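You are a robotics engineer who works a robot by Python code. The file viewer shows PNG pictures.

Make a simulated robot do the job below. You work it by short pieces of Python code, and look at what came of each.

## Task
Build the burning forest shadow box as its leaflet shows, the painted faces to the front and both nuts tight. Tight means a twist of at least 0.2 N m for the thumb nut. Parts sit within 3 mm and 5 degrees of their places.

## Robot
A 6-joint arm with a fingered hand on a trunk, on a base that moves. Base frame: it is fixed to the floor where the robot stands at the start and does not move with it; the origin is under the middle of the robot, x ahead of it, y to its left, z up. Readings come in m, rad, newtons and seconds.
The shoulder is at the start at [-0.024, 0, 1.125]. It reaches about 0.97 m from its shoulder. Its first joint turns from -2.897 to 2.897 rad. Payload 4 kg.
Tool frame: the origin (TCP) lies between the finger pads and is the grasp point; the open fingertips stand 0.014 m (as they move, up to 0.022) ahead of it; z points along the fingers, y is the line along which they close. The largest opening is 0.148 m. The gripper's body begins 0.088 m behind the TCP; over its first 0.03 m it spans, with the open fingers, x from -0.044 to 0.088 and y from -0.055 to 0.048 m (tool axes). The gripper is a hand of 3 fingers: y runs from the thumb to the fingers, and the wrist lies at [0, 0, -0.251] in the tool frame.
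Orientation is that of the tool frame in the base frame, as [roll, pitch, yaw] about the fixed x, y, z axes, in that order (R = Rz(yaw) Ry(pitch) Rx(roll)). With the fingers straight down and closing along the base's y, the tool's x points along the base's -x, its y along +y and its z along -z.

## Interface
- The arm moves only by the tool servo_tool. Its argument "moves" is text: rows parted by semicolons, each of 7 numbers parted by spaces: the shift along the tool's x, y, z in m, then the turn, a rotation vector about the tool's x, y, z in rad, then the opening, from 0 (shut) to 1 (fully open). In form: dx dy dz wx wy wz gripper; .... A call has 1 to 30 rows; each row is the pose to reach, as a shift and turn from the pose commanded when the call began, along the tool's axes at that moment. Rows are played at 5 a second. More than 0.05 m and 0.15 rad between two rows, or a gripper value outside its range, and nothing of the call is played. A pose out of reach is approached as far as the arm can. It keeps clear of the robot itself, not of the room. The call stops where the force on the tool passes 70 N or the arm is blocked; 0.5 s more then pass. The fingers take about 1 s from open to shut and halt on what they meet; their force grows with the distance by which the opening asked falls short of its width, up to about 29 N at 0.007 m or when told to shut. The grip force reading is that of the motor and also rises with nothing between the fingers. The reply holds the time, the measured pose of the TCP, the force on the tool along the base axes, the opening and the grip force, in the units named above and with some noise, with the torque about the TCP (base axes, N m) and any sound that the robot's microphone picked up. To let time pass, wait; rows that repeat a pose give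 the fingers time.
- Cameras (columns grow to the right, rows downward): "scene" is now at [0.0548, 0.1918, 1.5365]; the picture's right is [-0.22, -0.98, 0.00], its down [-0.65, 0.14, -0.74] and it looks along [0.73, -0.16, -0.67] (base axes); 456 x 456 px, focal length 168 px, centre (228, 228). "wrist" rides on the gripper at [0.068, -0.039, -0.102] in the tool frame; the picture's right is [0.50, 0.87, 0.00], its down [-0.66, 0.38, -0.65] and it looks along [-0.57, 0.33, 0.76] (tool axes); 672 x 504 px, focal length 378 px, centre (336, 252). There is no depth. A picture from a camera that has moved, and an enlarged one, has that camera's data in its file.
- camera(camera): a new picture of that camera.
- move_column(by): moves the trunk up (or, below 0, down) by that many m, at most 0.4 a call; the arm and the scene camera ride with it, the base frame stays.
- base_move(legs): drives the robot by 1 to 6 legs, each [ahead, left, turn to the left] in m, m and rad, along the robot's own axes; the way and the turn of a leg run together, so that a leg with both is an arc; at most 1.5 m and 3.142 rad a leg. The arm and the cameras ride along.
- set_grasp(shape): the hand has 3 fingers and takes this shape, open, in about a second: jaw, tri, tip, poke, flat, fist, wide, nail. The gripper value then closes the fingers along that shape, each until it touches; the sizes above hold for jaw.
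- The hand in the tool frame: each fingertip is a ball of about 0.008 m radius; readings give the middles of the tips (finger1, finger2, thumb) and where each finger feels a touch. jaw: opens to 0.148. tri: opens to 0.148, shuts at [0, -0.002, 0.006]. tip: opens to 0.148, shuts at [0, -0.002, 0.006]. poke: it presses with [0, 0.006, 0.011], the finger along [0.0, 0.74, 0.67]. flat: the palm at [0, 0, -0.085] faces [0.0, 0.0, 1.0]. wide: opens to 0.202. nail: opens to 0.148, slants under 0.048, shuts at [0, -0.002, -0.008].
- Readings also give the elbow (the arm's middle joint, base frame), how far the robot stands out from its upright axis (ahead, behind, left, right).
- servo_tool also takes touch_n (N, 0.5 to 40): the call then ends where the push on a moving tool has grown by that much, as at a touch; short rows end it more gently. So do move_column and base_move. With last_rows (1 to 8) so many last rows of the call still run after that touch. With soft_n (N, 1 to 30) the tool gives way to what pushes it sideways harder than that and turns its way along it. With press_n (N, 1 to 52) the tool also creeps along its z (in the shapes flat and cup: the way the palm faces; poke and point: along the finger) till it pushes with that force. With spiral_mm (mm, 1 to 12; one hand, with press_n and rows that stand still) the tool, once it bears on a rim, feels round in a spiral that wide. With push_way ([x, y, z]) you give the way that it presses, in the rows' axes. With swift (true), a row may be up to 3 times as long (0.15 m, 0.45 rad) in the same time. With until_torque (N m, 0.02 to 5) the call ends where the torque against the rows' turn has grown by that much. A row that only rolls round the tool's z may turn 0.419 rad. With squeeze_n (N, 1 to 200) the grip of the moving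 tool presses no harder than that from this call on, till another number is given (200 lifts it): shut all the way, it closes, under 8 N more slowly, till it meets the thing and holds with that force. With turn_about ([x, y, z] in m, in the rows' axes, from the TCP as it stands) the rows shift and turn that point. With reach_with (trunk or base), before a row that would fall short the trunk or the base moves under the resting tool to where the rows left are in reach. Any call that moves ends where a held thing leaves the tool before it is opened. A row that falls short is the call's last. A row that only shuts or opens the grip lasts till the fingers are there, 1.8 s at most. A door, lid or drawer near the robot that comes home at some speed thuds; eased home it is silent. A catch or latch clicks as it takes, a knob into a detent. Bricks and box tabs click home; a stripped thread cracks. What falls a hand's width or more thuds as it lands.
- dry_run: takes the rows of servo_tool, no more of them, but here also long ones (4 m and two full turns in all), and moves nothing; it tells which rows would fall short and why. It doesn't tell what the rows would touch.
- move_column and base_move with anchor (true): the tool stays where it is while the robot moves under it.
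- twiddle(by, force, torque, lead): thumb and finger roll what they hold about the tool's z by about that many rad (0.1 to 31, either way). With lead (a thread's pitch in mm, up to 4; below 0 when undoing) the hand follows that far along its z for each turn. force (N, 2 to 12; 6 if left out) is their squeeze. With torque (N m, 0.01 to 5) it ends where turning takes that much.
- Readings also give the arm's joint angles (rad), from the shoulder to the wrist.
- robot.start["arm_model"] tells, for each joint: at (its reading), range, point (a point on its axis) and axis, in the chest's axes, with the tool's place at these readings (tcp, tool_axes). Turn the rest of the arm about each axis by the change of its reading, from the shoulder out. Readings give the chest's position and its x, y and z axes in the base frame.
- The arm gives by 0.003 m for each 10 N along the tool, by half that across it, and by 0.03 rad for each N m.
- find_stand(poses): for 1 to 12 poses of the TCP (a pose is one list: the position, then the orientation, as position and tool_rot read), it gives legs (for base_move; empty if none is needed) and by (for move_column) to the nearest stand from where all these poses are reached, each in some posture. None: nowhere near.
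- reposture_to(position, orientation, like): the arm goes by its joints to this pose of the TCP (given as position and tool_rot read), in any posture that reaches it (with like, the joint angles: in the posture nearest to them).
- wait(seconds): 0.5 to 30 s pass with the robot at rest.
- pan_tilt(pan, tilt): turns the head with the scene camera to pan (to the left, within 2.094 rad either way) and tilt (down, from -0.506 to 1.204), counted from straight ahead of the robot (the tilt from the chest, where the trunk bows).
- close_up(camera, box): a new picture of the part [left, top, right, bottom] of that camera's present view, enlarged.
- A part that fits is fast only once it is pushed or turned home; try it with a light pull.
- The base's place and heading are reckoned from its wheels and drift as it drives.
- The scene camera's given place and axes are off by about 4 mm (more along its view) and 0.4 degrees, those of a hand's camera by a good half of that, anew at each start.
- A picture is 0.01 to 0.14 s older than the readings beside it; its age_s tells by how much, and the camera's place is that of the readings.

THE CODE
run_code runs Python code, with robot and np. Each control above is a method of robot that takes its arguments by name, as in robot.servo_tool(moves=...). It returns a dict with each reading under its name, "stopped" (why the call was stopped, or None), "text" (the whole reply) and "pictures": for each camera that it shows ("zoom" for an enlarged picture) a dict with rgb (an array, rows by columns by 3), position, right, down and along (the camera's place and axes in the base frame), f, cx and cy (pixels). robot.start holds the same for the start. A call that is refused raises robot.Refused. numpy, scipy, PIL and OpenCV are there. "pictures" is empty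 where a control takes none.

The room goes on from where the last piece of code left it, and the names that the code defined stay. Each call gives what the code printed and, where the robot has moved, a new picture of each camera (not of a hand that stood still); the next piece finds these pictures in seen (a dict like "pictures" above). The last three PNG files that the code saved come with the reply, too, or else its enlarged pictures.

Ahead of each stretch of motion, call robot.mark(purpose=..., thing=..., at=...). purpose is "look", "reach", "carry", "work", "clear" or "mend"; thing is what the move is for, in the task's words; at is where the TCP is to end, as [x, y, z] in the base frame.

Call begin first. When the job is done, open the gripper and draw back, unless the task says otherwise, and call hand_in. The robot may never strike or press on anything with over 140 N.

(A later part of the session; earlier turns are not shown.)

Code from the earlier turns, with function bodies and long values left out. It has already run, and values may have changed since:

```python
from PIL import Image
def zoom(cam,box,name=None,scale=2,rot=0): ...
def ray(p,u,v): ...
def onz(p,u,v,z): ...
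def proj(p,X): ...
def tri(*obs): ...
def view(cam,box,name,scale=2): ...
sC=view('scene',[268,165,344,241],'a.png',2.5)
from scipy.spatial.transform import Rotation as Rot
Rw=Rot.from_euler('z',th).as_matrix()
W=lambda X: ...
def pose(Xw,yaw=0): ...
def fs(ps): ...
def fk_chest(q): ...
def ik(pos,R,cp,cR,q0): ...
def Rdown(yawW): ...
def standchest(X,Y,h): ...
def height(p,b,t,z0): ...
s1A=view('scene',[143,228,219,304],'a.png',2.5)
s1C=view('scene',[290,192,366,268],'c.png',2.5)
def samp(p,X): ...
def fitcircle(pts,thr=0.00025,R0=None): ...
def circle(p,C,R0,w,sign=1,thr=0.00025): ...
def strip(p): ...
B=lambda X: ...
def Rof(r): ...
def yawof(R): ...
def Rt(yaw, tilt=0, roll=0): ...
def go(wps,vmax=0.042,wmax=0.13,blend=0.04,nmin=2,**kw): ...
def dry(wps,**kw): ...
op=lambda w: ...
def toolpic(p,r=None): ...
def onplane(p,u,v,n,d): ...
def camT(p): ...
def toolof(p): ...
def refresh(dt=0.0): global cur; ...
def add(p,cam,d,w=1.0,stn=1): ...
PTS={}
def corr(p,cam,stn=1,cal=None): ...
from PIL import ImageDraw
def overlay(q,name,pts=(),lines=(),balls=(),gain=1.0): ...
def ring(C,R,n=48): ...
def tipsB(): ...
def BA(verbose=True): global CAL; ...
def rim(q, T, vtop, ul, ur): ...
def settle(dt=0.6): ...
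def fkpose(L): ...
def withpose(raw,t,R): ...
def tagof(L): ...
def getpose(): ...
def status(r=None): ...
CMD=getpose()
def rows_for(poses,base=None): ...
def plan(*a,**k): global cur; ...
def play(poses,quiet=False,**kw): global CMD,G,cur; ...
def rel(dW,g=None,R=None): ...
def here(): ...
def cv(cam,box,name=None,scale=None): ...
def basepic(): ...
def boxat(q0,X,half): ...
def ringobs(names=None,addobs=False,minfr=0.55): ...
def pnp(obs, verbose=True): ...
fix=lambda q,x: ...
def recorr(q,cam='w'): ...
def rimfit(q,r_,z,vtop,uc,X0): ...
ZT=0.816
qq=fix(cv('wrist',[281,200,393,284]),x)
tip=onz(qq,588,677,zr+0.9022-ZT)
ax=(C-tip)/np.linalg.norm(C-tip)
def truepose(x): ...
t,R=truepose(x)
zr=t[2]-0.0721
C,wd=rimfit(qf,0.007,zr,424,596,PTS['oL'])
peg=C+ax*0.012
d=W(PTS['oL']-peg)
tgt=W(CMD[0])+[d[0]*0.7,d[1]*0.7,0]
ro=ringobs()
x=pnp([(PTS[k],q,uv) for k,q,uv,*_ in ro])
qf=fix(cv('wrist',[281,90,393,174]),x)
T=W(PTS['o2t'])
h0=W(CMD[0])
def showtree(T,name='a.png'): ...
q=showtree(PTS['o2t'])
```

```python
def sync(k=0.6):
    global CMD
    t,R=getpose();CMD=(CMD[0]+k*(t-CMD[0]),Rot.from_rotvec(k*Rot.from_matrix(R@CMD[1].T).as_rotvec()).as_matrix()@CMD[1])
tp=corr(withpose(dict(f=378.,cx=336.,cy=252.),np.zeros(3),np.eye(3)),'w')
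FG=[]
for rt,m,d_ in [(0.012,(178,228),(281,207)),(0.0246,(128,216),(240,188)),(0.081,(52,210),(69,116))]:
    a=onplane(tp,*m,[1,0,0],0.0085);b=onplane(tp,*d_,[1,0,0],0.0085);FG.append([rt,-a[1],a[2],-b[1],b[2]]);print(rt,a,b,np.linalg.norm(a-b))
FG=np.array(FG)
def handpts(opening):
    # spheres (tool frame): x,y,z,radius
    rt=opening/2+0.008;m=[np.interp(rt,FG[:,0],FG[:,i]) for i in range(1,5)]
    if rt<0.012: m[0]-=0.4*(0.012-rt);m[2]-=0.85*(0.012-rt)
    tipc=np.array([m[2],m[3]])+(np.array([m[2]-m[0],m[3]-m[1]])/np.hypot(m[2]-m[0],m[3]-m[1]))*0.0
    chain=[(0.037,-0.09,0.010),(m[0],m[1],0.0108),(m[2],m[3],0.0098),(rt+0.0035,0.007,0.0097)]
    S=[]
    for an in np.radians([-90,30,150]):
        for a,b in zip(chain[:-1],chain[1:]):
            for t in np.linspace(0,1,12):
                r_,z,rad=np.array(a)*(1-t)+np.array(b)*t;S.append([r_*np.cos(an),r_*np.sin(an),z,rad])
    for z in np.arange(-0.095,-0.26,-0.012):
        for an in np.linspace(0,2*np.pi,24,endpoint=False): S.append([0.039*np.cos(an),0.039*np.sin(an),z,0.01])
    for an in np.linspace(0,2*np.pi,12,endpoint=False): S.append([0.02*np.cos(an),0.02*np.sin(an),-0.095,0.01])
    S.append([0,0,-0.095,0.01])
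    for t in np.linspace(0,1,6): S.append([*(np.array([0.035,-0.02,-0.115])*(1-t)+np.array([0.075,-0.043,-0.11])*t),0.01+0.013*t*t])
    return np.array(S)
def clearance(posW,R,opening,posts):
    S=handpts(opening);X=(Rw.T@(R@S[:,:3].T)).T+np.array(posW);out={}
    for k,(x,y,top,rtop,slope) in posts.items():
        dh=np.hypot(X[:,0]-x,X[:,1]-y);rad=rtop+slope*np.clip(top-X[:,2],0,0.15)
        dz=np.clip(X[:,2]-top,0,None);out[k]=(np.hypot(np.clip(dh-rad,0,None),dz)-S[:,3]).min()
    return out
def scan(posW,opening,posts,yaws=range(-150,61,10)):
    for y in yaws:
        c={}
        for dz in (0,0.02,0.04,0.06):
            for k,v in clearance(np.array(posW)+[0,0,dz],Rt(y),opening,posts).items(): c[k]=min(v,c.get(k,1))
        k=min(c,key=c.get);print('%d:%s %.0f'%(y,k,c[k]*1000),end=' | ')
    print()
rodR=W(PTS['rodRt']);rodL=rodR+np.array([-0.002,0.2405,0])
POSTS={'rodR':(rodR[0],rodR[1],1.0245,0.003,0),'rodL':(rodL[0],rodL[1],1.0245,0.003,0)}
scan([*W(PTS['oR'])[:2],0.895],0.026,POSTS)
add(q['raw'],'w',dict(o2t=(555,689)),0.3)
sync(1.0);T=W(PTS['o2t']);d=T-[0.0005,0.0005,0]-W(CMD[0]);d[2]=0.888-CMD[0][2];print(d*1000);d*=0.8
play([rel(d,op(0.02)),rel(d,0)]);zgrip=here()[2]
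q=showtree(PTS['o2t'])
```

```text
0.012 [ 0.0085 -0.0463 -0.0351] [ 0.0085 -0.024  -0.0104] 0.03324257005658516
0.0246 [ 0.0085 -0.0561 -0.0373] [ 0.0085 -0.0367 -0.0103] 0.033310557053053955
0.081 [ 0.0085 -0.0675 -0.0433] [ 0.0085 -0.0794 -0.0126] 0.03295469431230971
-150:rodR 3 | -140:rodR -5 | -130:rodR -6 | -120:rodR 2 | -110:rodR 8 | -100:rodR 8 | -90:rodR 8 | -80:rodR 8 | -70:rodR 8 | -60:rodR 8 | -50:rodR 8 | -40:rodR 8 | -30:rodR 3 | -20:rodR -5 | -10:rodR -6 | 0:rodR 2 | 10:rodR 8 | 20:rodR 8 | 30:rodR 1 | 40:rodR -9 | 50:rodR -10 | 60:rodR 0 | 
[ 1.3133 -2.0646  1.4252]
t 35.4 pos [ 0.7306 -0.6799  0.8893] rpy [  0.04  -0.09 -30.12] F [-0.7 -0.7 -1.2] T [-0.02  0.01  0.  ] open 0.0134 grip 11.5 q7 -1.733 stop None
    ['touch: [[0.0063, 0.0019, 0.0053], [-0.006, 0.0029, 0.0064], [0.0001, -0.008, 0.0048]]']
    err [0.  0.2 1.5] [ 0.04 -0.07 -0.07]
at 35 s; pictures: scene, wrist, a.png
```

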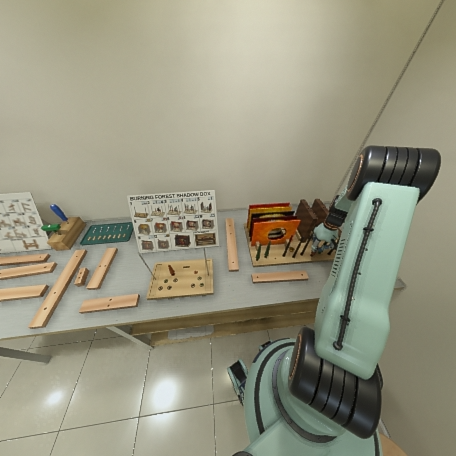

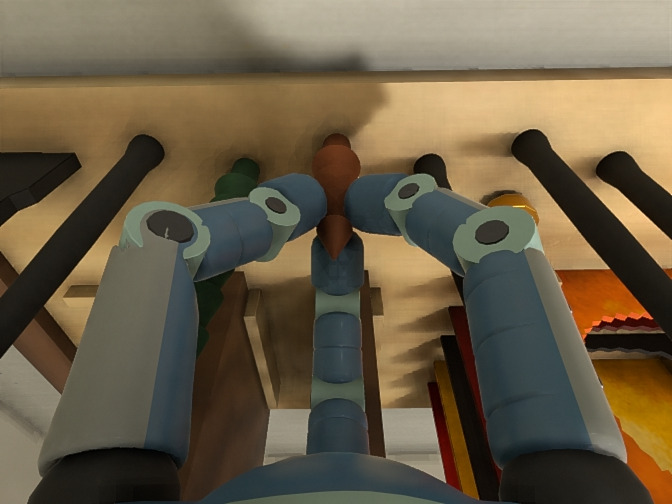

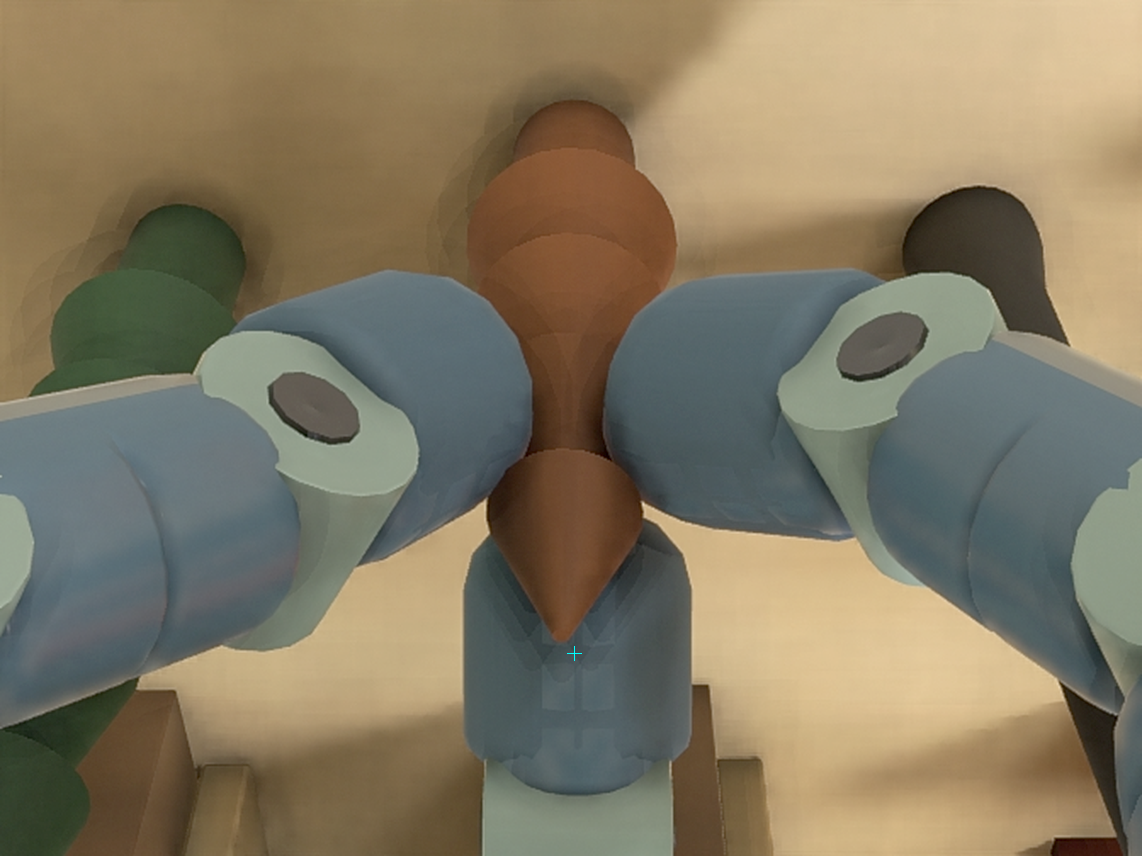

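```python
def measure_view():
    global x,ro
    ro=ringobs();x=pnp([(PTS[k],q,uv) for k,q,uv,*_ in ro]);return x
HELD=dict(L=zgrip-ZT,H=0.0862,r=0.007)
H=W(PTS['oR']);h0=W(CMD[0]);zs=H[2]+HELD['L']+0.012+0.005
robot.mark(purpose='carry',thing='second brown tree',at=list(B([H[0],H[1],H[2]+HELD['L']])))
go([([h0[0],h0[1],h0[2]+0.02],CMD[1],None)],vmax=0.012,quiet=True)
go([([h0[0],h0[1],1.0],Rt(-30),None),([0.72,-0.62,1.085],None,None),([0.705,-0.17,1.075],None,None),([H[0],H[1],1.045],Rt(-62),None),([H[0],H[1],0.96],Rt(-62),None),([H[0],H[1],zs],Rt(-62),None)],blend=[0.04,0.05,0.04,0.015,0.01])
ro=ringobs(addobs=True);BA()
x=pnp([(PTS[k],recorr(q),uv) for k,q,uv,*_ in ro])
qf=fix(cv('wrist',[281,90,393,174]),x);overlay(qf,'a.png',gain=1.4,lines=[ring(PTS['oR'],0.0045)])
qq=fix(cv('wrist',[281,200,393,284]),x);overlay(qq,'b.png',gain=1.6)
```

```text
t 41.3 pos [ 0.6787 -0.0983  0.917 ] rpy [ -0.28   0.05 -62.03] F [ 0.   0.  -0.7] T [0.02 0.03 0.01] open 0.013 grip 12.2 q7 0.204 stop None
    ['touch: [[0.0064, 0.0024, 0.005], [-0.0054, 0.0031, 0.0058], [-0.0009, -0.0083, 0.0048]]']
    err [-0.6 -0.4  1.9] [-0.28  0.05 -0.03]
s 0 {'k3t': (0.3, -1.8), 'trayFL': (2.1, 0.3)}
rms 0.5511742706651266 pose dev [0.2887 0.2686 0.2169 1.0415 0.2011 0.2395]
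s [-0.2796  2.4862 -5.9181 -3.3586  1.9238 -0.4938] +- [0.8 1.8 1.7 1.3 0.9 0.6]
w [-1.2966 -1.6933 -2.7919 -4.6008  3.6354 -1.149 ] +- [0.4 1.5 1.7 0.8 0.7 0.5]
st [-1.1483  3.442   0.7721 -0.0772 -0.2658 12.9134] +- [0.9 0.7 0.6 0.6 0.8 0.6]
g1t [ 0.7285 -0.3984  0.951 ]
g2t [ 0.7382 -0.4437  0.954 ]
gF [ 0.6157 -0.1266  0.8246]
gML [0.6463 0.0336 0.8246]
gMR [ 0.6476 -0.1163  0.8246]
k1t [ 0.7418 -0.5391  0.9743]
k2t [ 0.7291 -0.5853  0.9759]
k3t [ 0.7418 -0.632   0.9758]
kF1 [0.6141 0.0513 0.8246]
kF2 [0.6144 0.0133 0.8246]
kF3 [ 0.6153 -0.0886  0.8246]
kM [ 0.6466 -0.0084  0.8246]
nut1 [ 0.7678 -0.5873  0.835 ]
o1h [ 0.7287 -0.4922  0.8177]
o1t [ 0.7292 -0.4925  0.9021]
o2t [ 0.7314 -0.6803  0.9017]
oL [0.6785 0.0059 0.8246]
oR [ 0.6794 -0.0981  0.8246]
rodRt [ 0.6641 -0.156   1.0243]
strip1 [ 0.7236 -0.2779  0.8184]
trayFL [ 0.6984 -0.374   0.8158]
trayFLb [ 0.6984 -0.3739  0.7984]
pnp 3 [-0.02  0.06 -0.16 -0.03 -0.06  0.13] rms mm 0.008
at 41 s; pictures: scene, wrist, a.png, b.png
```

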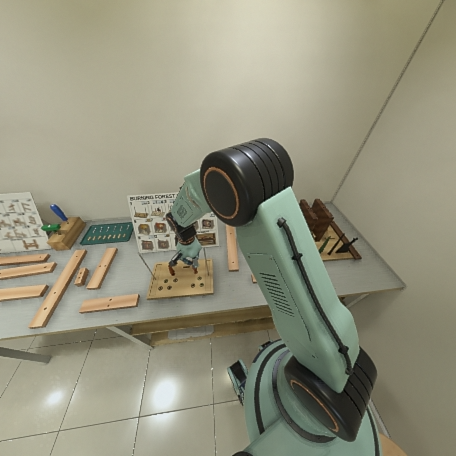

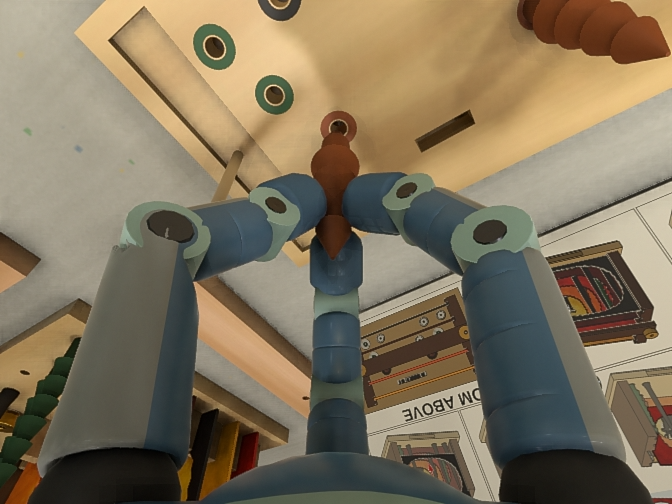

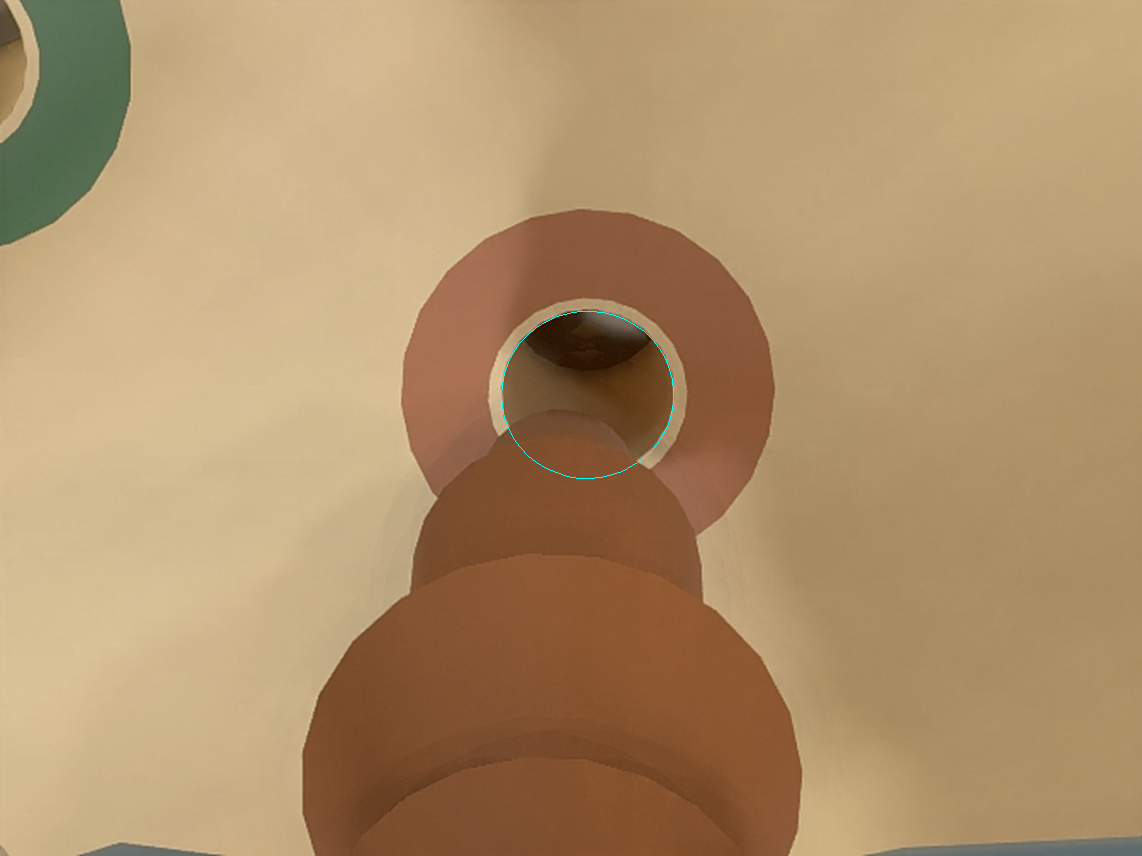

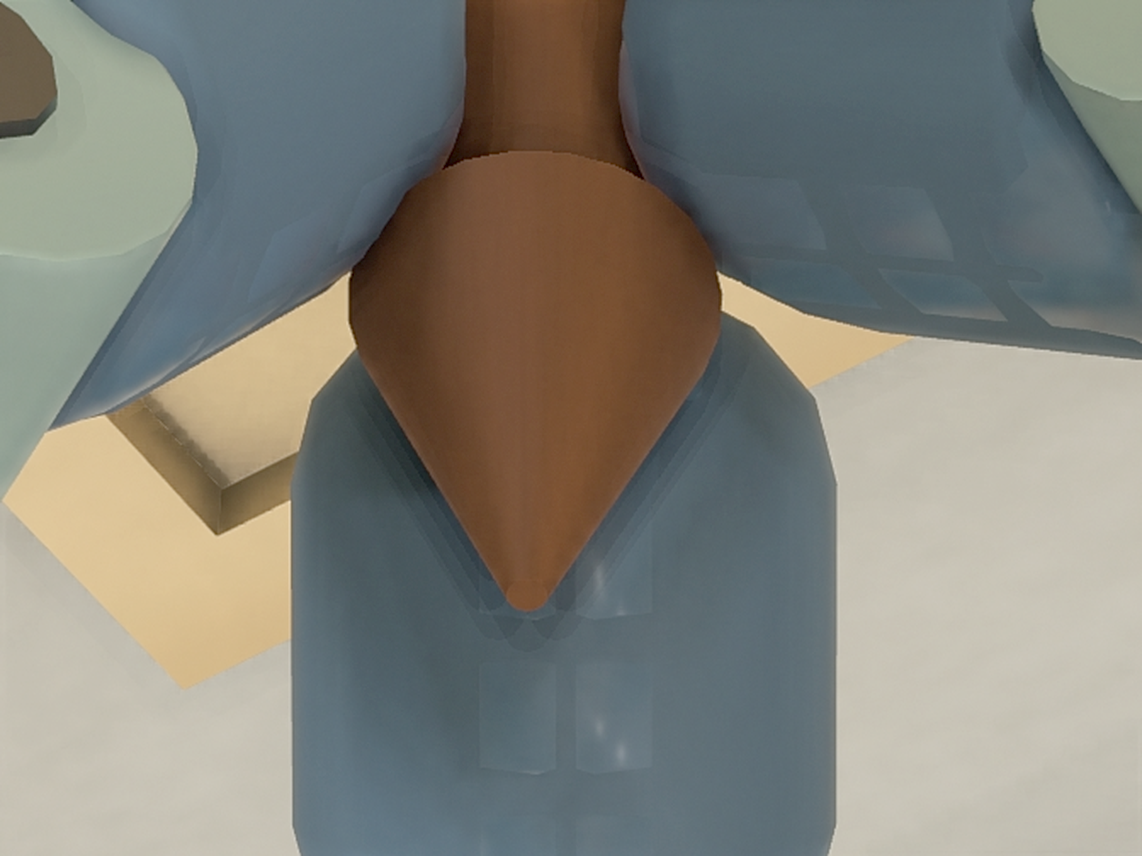

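```python
def pegoffset(hole,vtop,uc,tipuv):
    t,R=truepose(x);zr=t[2]-HELD['L']
    C,wd=rimfit(qf,HELD['r'],zr,vtop,uc,PTS[hole]);tip=onz(qq,*tipuv,zr+HELD['H'])
    ax=(C-tip)/np.linalg.norm(C-tip);peg=C+ax*0.012;d=W(PTS[hole]-peg)
    print('width',round(wd,1),'axis deg',np.degrees(W(ax)[:2]).round(2),'peg->hole mm',(d*1000).round(2));return d,ax
def insert(d,gain=0.8,extra=0.003,touch=5):
    tgt=W(CMD[0])+[d[0]*gain,d[1]*gain,0]
    z1=min(d[2]+0.0035,-0.0005)
    go([(tgt+[0,0,z1],None,None),(tgt+[0,0,d[2]-0.012-extra],CMD[1],None)],vmax=0.0035,blend=0.0005,touch_n=touch)
def checkseat(hole,box=[281,90,393,174]):
    global qf
    measure_view();t,R=truepose(x);print('shoulder above plate mm',round((t[2]-HELD['L']-PTS[hole][2])*1000,1))
    qf=fix(cv('wrist',box),x);overlay(qf,'a.png',gain=1.4,lines=[ring(PTS[hole],HELD['r'])])
d,ax=pegoffset('oR',436,557.5,(527,596))
insert(d);checkseat('oR')
```

```text
width 288.3 axis deg [ 1.75 -0.57] peg->hole mm [-0.23  1.84 -7.29]
t 43.9 pos [ 0.6795 -0.0971  0.896 ] rpy [ -0.23   0.11 -61.97] F [-0.  -0.4  1.3] T [-0.01 -0.03  0.02] open 0.0131 grip 12.3 q7 0.204 stop stopped in row 9: the force on the tool changed by as much as was asked; the commanded pose now lies on the row's line, as far along as the tool got
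    ['touch: [[0.0059, 0.0017, 0.0055], [-0.0051, 0.0028, 0.006], [-0.0014, -0.0083, 0.0054]]', "stopped in row 9: the force on the tool changed by as much as was asked; the commanded pose now lies on the row's line, as far along as the tool got"]
    err [0. 0. 0.] [0. 0. 0.]
pnp 3 [ 0.    0.53  0.39 -0.46 -0.14  0.4 ] rms mm 0.011
shoulder above plate mm -1.8
at 44 s; pictures: scene, wrist, a.png
```

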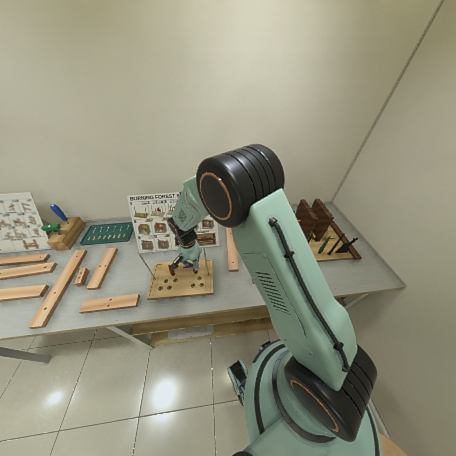

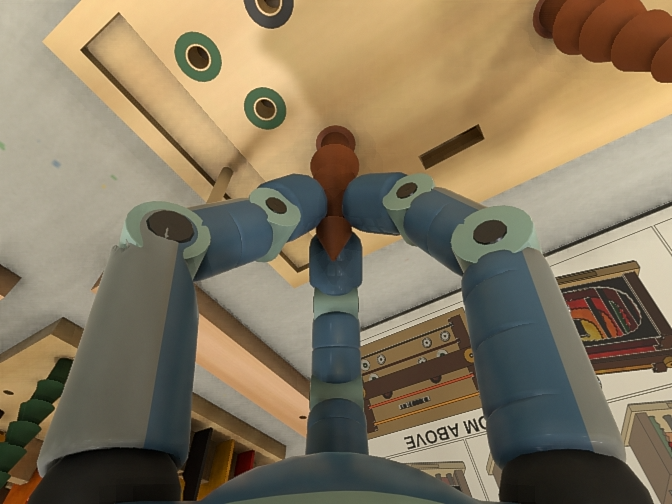

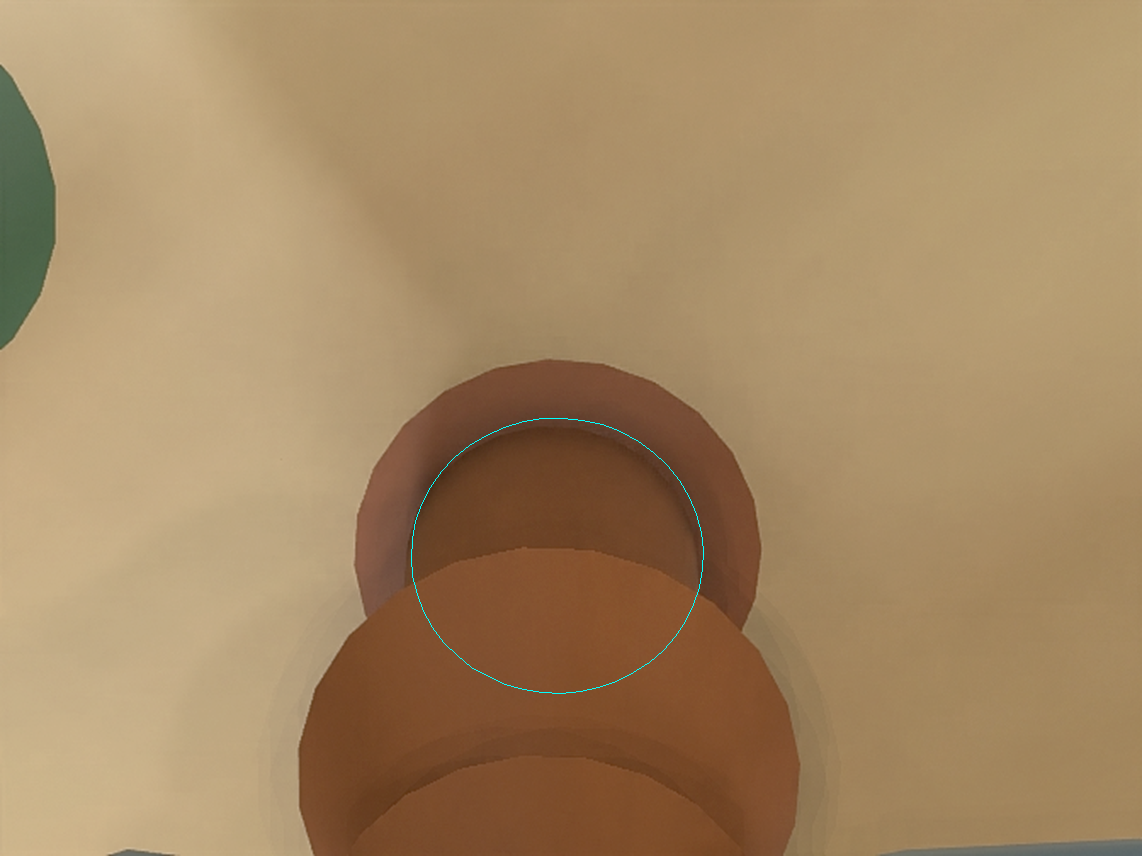

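```python
ZT=0.8176;ZB=PTS['oL'][2]
qs=fix(cv('wrist',[396,104,508,188],'a.png'),x)
qk=fix(cv('wrist',[40,0,260,165],'b.png'),x)
def sc(p): 
    z=corr(dict(p,**{k:s1A[k] for k in('position','right','down','along')}),'s');return z
def rectify(q,O,ex,ey,w,h,res,name=None,gain=1.0,grid=0.01):
    # O: lower-left corner (W), ex, ey: W axes
    nu,nv=int(w/res),int(h/res);U,V=np.meshgrid((np.arange(nu)+.5)*res,h-(np.arange(nv)+.5)*res)
    X=(np.array(O)+U[...,None]*np.array(ex,float)+V[...,None]*np.array(ey,float))@Rw.T
    a=np.nan_to_num(samp(q,X));a=(255*(a/255)**(1/gain)).astype(np.uint8);im=Image.fromarray(a);d=ImageDraw.Draw(im)
    if grid:
        for i in range(int(w/grid)+1):
            d.line([i*grid/res,0,i*grid/res,nv],fill=(0,200,255) if i%5 else (255,0,255));d.text((i*grid/res+2,2),'%.0f'%(1000*(np.array(O)+i*grid*np.array(ex))@np.abs(ex)),fill=(255,255,255))
        for j in range(int(h/grid)+1):
            d.line([0,nv-j*grid/res,nu,nv-j*grid/res],fill=(0,200,255) if j%5 else (255,0,255));d.text((2,nv-j*grid/res-11),'%.0f'%(1000*(np.array(O)+j*grid*np.array(ey))@np.abs(ey)),fill=(255,255,255))
    if name: im.save(name)
    return im
c1=sc(s1C)
a_,b_=W(onz(c1,687,921,ZT)),W(onz(c1,865,906,ZT));print('deer foot',a_,b_,W(onz(c1,676,906,ZT)))
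print('k4',W(onz(c1,588,928,ZT)),W(onz(c1,812,626,0.9757)),'g3',W(onz(c1,440,912,ZT)),W(onz(c1,606,658,0.9535)))
ex=(b_-a_)/np.linalg.norm(b_-a_)
rectify(c1,[a_[0],-0.78,0.81],ex,[0,0,1],0.12,0.14,0.00015,'c.png',gain=1.6)
```

```text
deer foot [ 0.7332 -0.8119  0.8176] [ 0.7343 -0.8768  0.8176] [ 0.7396 -0.8114  0.8176]
k4 [ 0.7332 -0.7764  0.8176] [ 0.7308 -0.773   0.9757] g3 [ 0.7438 -0.7287  0.8176] [ 0.7415 -0.7249  0.9535]
at 44 s; pictures: a.png, b.png, c.png
```

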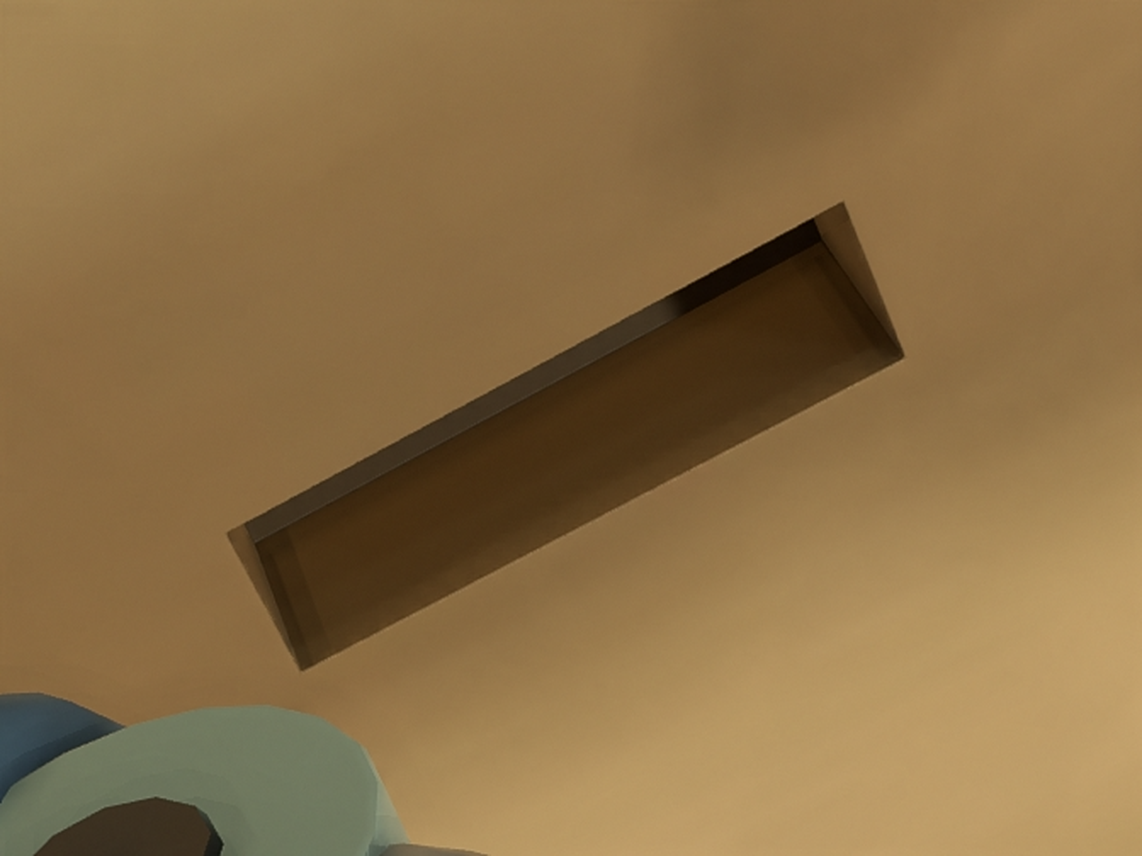

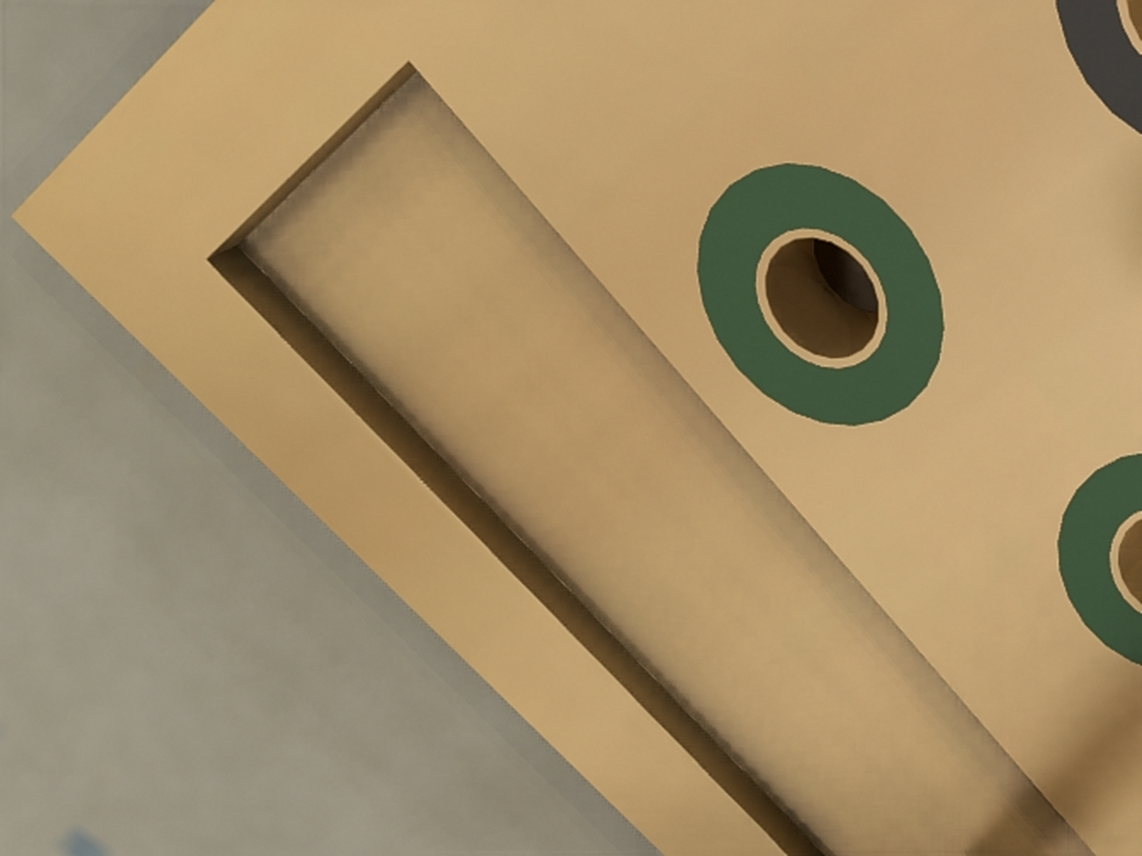

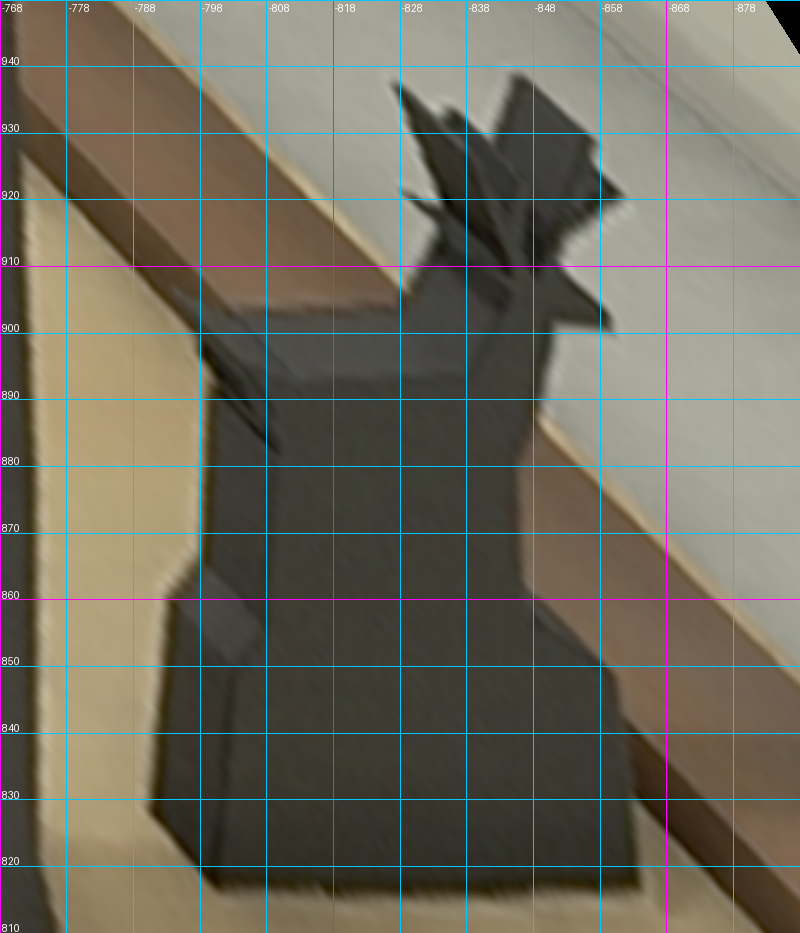

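```python
slot=np.array([W(onz(qs,*uv,ZB)) for uv in [(227,532),(844,202),(904,356),(302,671)]]);print(slot,slot.mean(0),np.linalg.norm(np.diff(slot[[0,1,2,3,0]],axis=0),axis=1))
pk=np.array([W(onz(qk,*uv,ZB)) for uv in [(409,61),(207,259),(12,215),(1095,855),(787,855)]]);print(pk)
print('pocket depth',[(d_,proj(qk,B(pk[1]-[0,0,d_])).round(0)) for d_ in (0.004,0.005,0.006)],(241,243))
rw=np.array([W(PTS[k]) for k in ('kF1','gF')]);YAWB=np.degrees(np.arctan2(rw[1,0]-rw[0,0],rw[0,1]-rw[1,1]));print('base yaw',YAWB)
TRAY={k:(*W(PTS[k+'t'])[:2],PTS[k+'t'][2],0.003 if k[0]=='k' else 0.001,0.035 if k[0]=='k' else 0.25) for k in ('g1','g2','k1','k2','k3')}
TRAY['k4']=(0.7322,-0.7745,0.976,0.003,0.035);TRAY['g3']=(0.743,-0.727,0.953,0.001,0.25)
for k in TRAY:
    if k[0]=='g': TRAY[k]=TRAY[k][:3]+(0.005,0.06)
scan([0.7335,-0.838,0.886],0.026,TRAY,[-90])
robot.mark(purpose='clear',thing='second brown tree',at=list(B([0.68,-0.098,1.04])))
play([rel([0,0,0.001],op(0.026))],quiet=True);h0=W(CMD[0])
robot.mark(purpose='reach',thing='deer',at=list(B([0.7335,-0.838,0.886])))
go([([h0[0],h0[1],1.045],Rt(-62),None),([0.71,-0.2,1.06],None,None),([0.7335,-0.75,1.03],None,None),([0.7335,-0.838,1.0],Rt(-89.2),None),([0.7335,-0.838,0.95],Rt(-89.2),None)],blend=[0.012,0.04,0.04,0.02])
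q=cv('wrist',[230,40,454,208]);overlay(q,'a.png',gain=1.8);s3=cv('scene',[290,192,366,268],'b.png')
```

```text
[[ 0.7063 -0.0663  0.8246]
 [ 0.7061 -0.0354  0.8246]
 [ 0.7149 -0.0353  0.8246]
 [ 0.7153 -0.0661  0.8246]] [ 0.7106 -0.0508  0.8246] [0.0309 0.0088 0.0308 0.009 ]
[[ 0.5872 -0.141   0.8246]
 [ 0.5874 -0.1663  0.8246]
 [ 0.5773 -0.1765  0.8246]
 [ 0.6657 -0.1403  0.8246]
 [ 0.6498 -0.1658  0.8246]]
pocket depth [(0.004, array([232., 247.])), (0.005, array([238., 244.])), (0.006, array([244., 241.]))] (241, 243)
base yaw 0.5136574502535142
-90:k4 12 | 
t 50.2 pos [ 0.7343 -0.838   0.9502] rpy [ -0.04   0.01 -89.07] F [ 0.6 -0.1 -0.3] T [0.01 0.01 0.02] open 0.0262 grip 0.0 q7 -0.867 stop None
    err [0.8 0.  0.2] [-0.04  0.01  0.13]
at 50 s; pictures: scene, wrist, a.png, b.png
```

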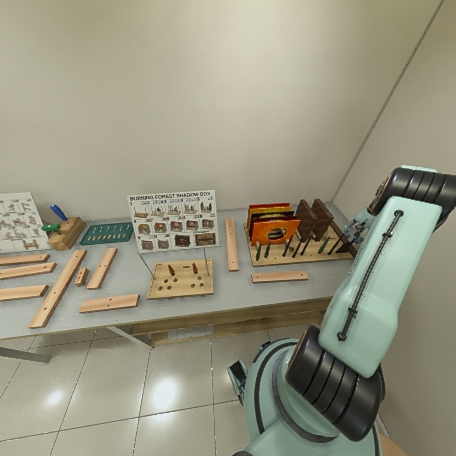

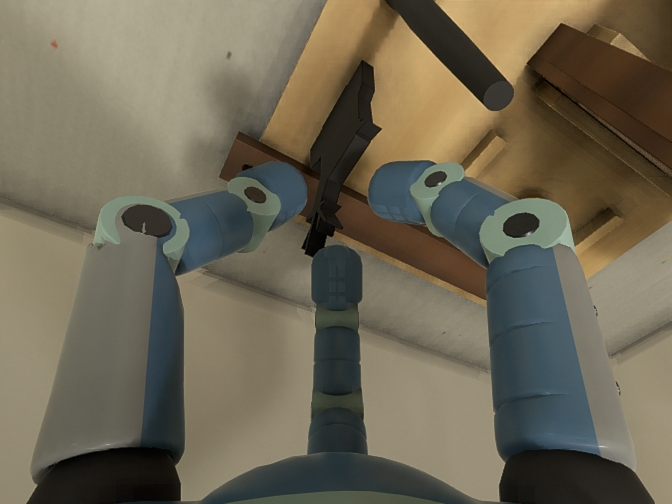

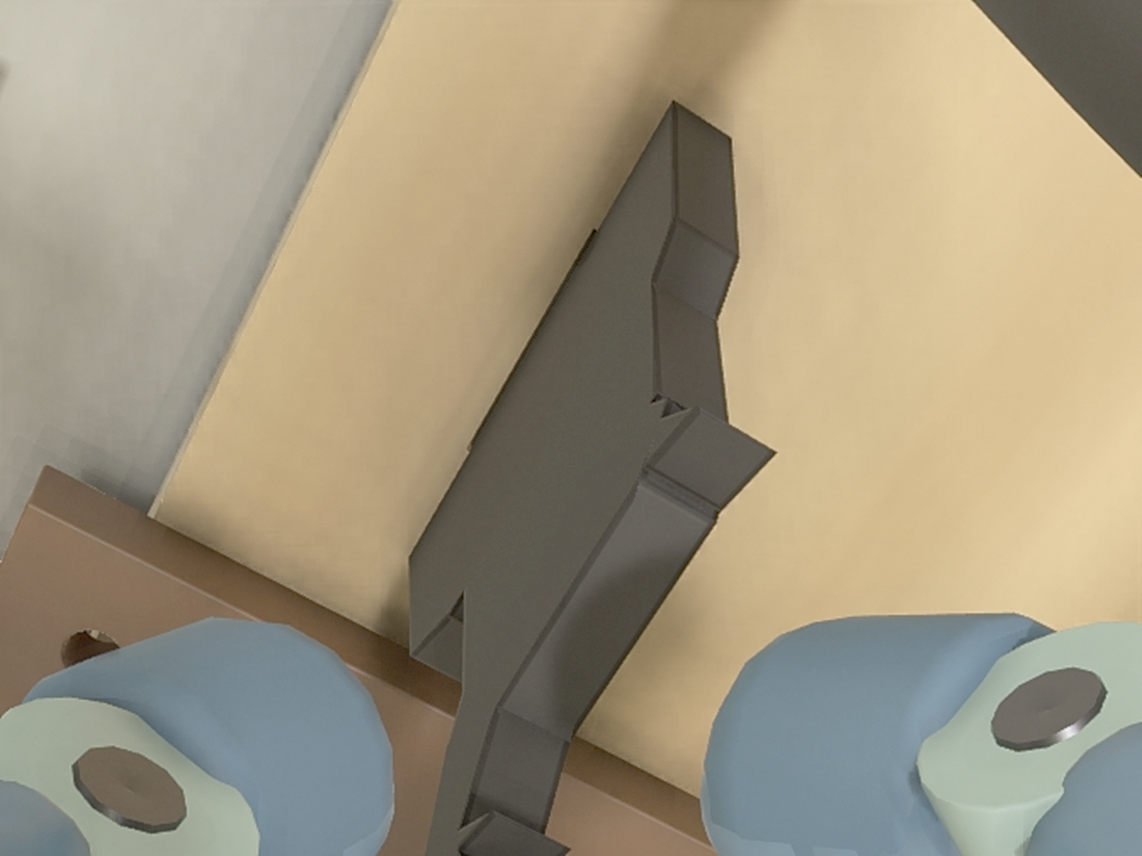

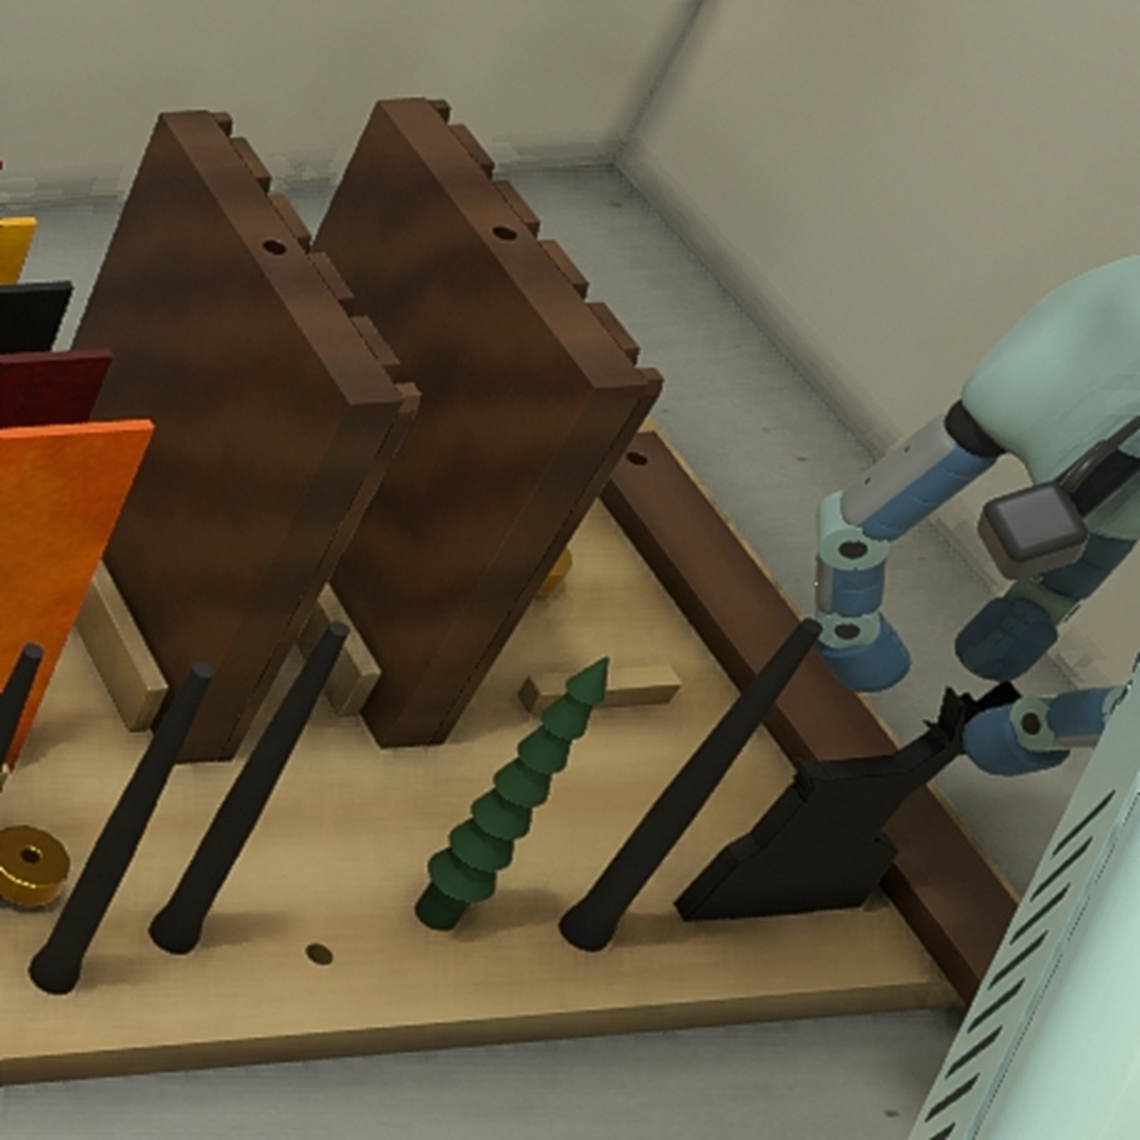

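```python
DF=np.array([W(onz(q,*uv,ZT)) for uv in [(674,101),(732,139),(409,558),(594,229),(468,448)]]);print(DF)
print('yaw',np.degrees(np.arctan2(DF[2,0]-DF[0,0],DF[0,1]-DF[2,1])))
print('back',[W(onz(q,*uv,0.894)) for uv in [(639,480),(716,520),(497,707),(575,737)]])
qdeer=q;posedeer=getpose()
qa=cv('wrist',[442,54,554,138],'a.png');qw=cv('wrist',[492,0,672,270]);overlay(qw,'b.png',gain=1.8)
```

```text
[[ 0.7348 -0.8108  0.8176]
 [ 0.7426 -0.8108  0.8176]
 [ 0.7355 -0.8745  0.8176]
 [ 0.7344 -0.8271  0.8176]
 [ 0.7348 -0.8576  0.8176]]
yaw 0.6240219379919776
back [array([ 0.7347, -0.8234,  0.894 ]), array([ 0.7424, -0.823 ,  0.894 ]), array([ 0.7353, -0.8488,  0.894 ]), array([ 0.7433, -0.8477,  0.894 ])]
at 50 s; pictures: a.png, b.png
```

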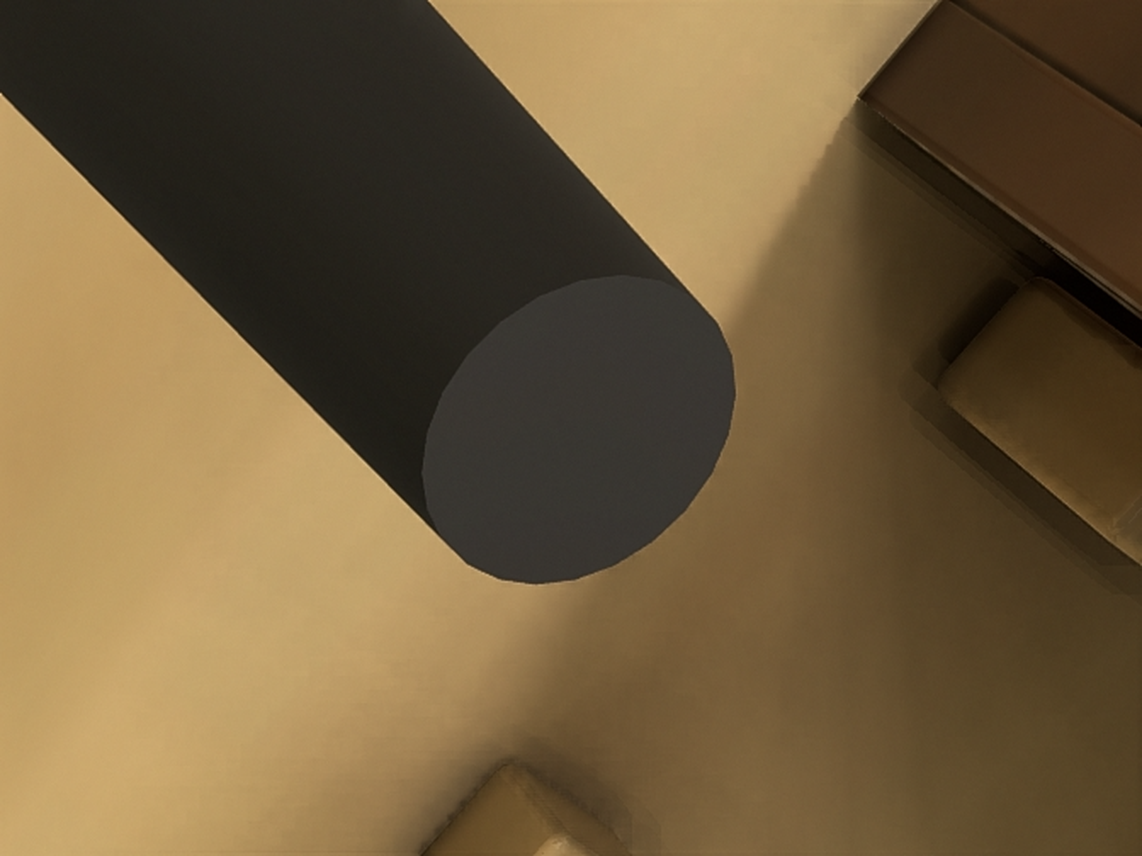

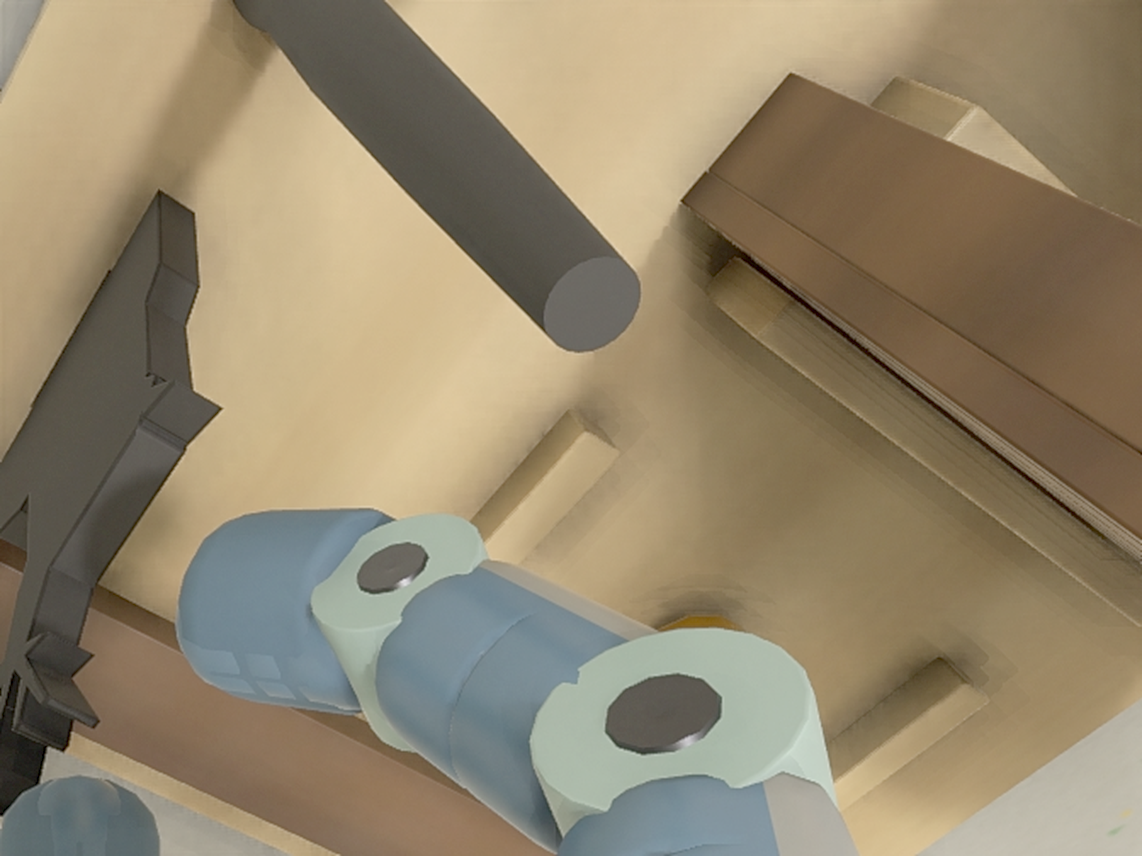

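```python
add(qa['raw'],'w',dict(k4t=(579,430)),0.3);add(strip(dict(s1C,**{k:s1A[k] for k in('position','right','down','along')})),'s',dict(k4t=(812,626),g3t=(606,658)),0.4);add(sC,'s',dict(k4t=(668,375)),0.3,0)
BA(False);print(W(PTS['k4t']),W(PTS['g3t']))
TRAY['k4']=(*W(PTS['k4t'])[:2],0.976,0.003,0.035)
scan([0.7445,-0.839,0.889],0.032,TRAY,[-90])
sync()
go([([0.7445,-0.839,0.945],Rt(-89.4),op(0.032)),([0.7445,-0.839,0.889],Rt(-89.4),op(0.032))],vmax=0.016,blend=0.003)
q=cv('wrist',[230,90,454,300]);overlay(q,'a.png',gain=1.8);s3=cv('scene',[310,202,386,278],'b.png')
```

```text
[ 0.7326 -0.7739  0.9754] [ 0.7451 -0.7279  0.9508]
-90:k4 15 | 
t 51.6 pos [ 0.7464 -0.8381  0.889 ] rpy [ -0.01  -0.1  -89.45] F [ 0.5  0.2 -0.5] T [-0.01  0.03  0.02] open 0.0314 grip 0.0 q7 -0.848 stop None
    err [1.9 0.9 0. ] [-0.01 -0.1  -0.05]
at 52 s; pictures: scene, wrist, a.png, b.png
```

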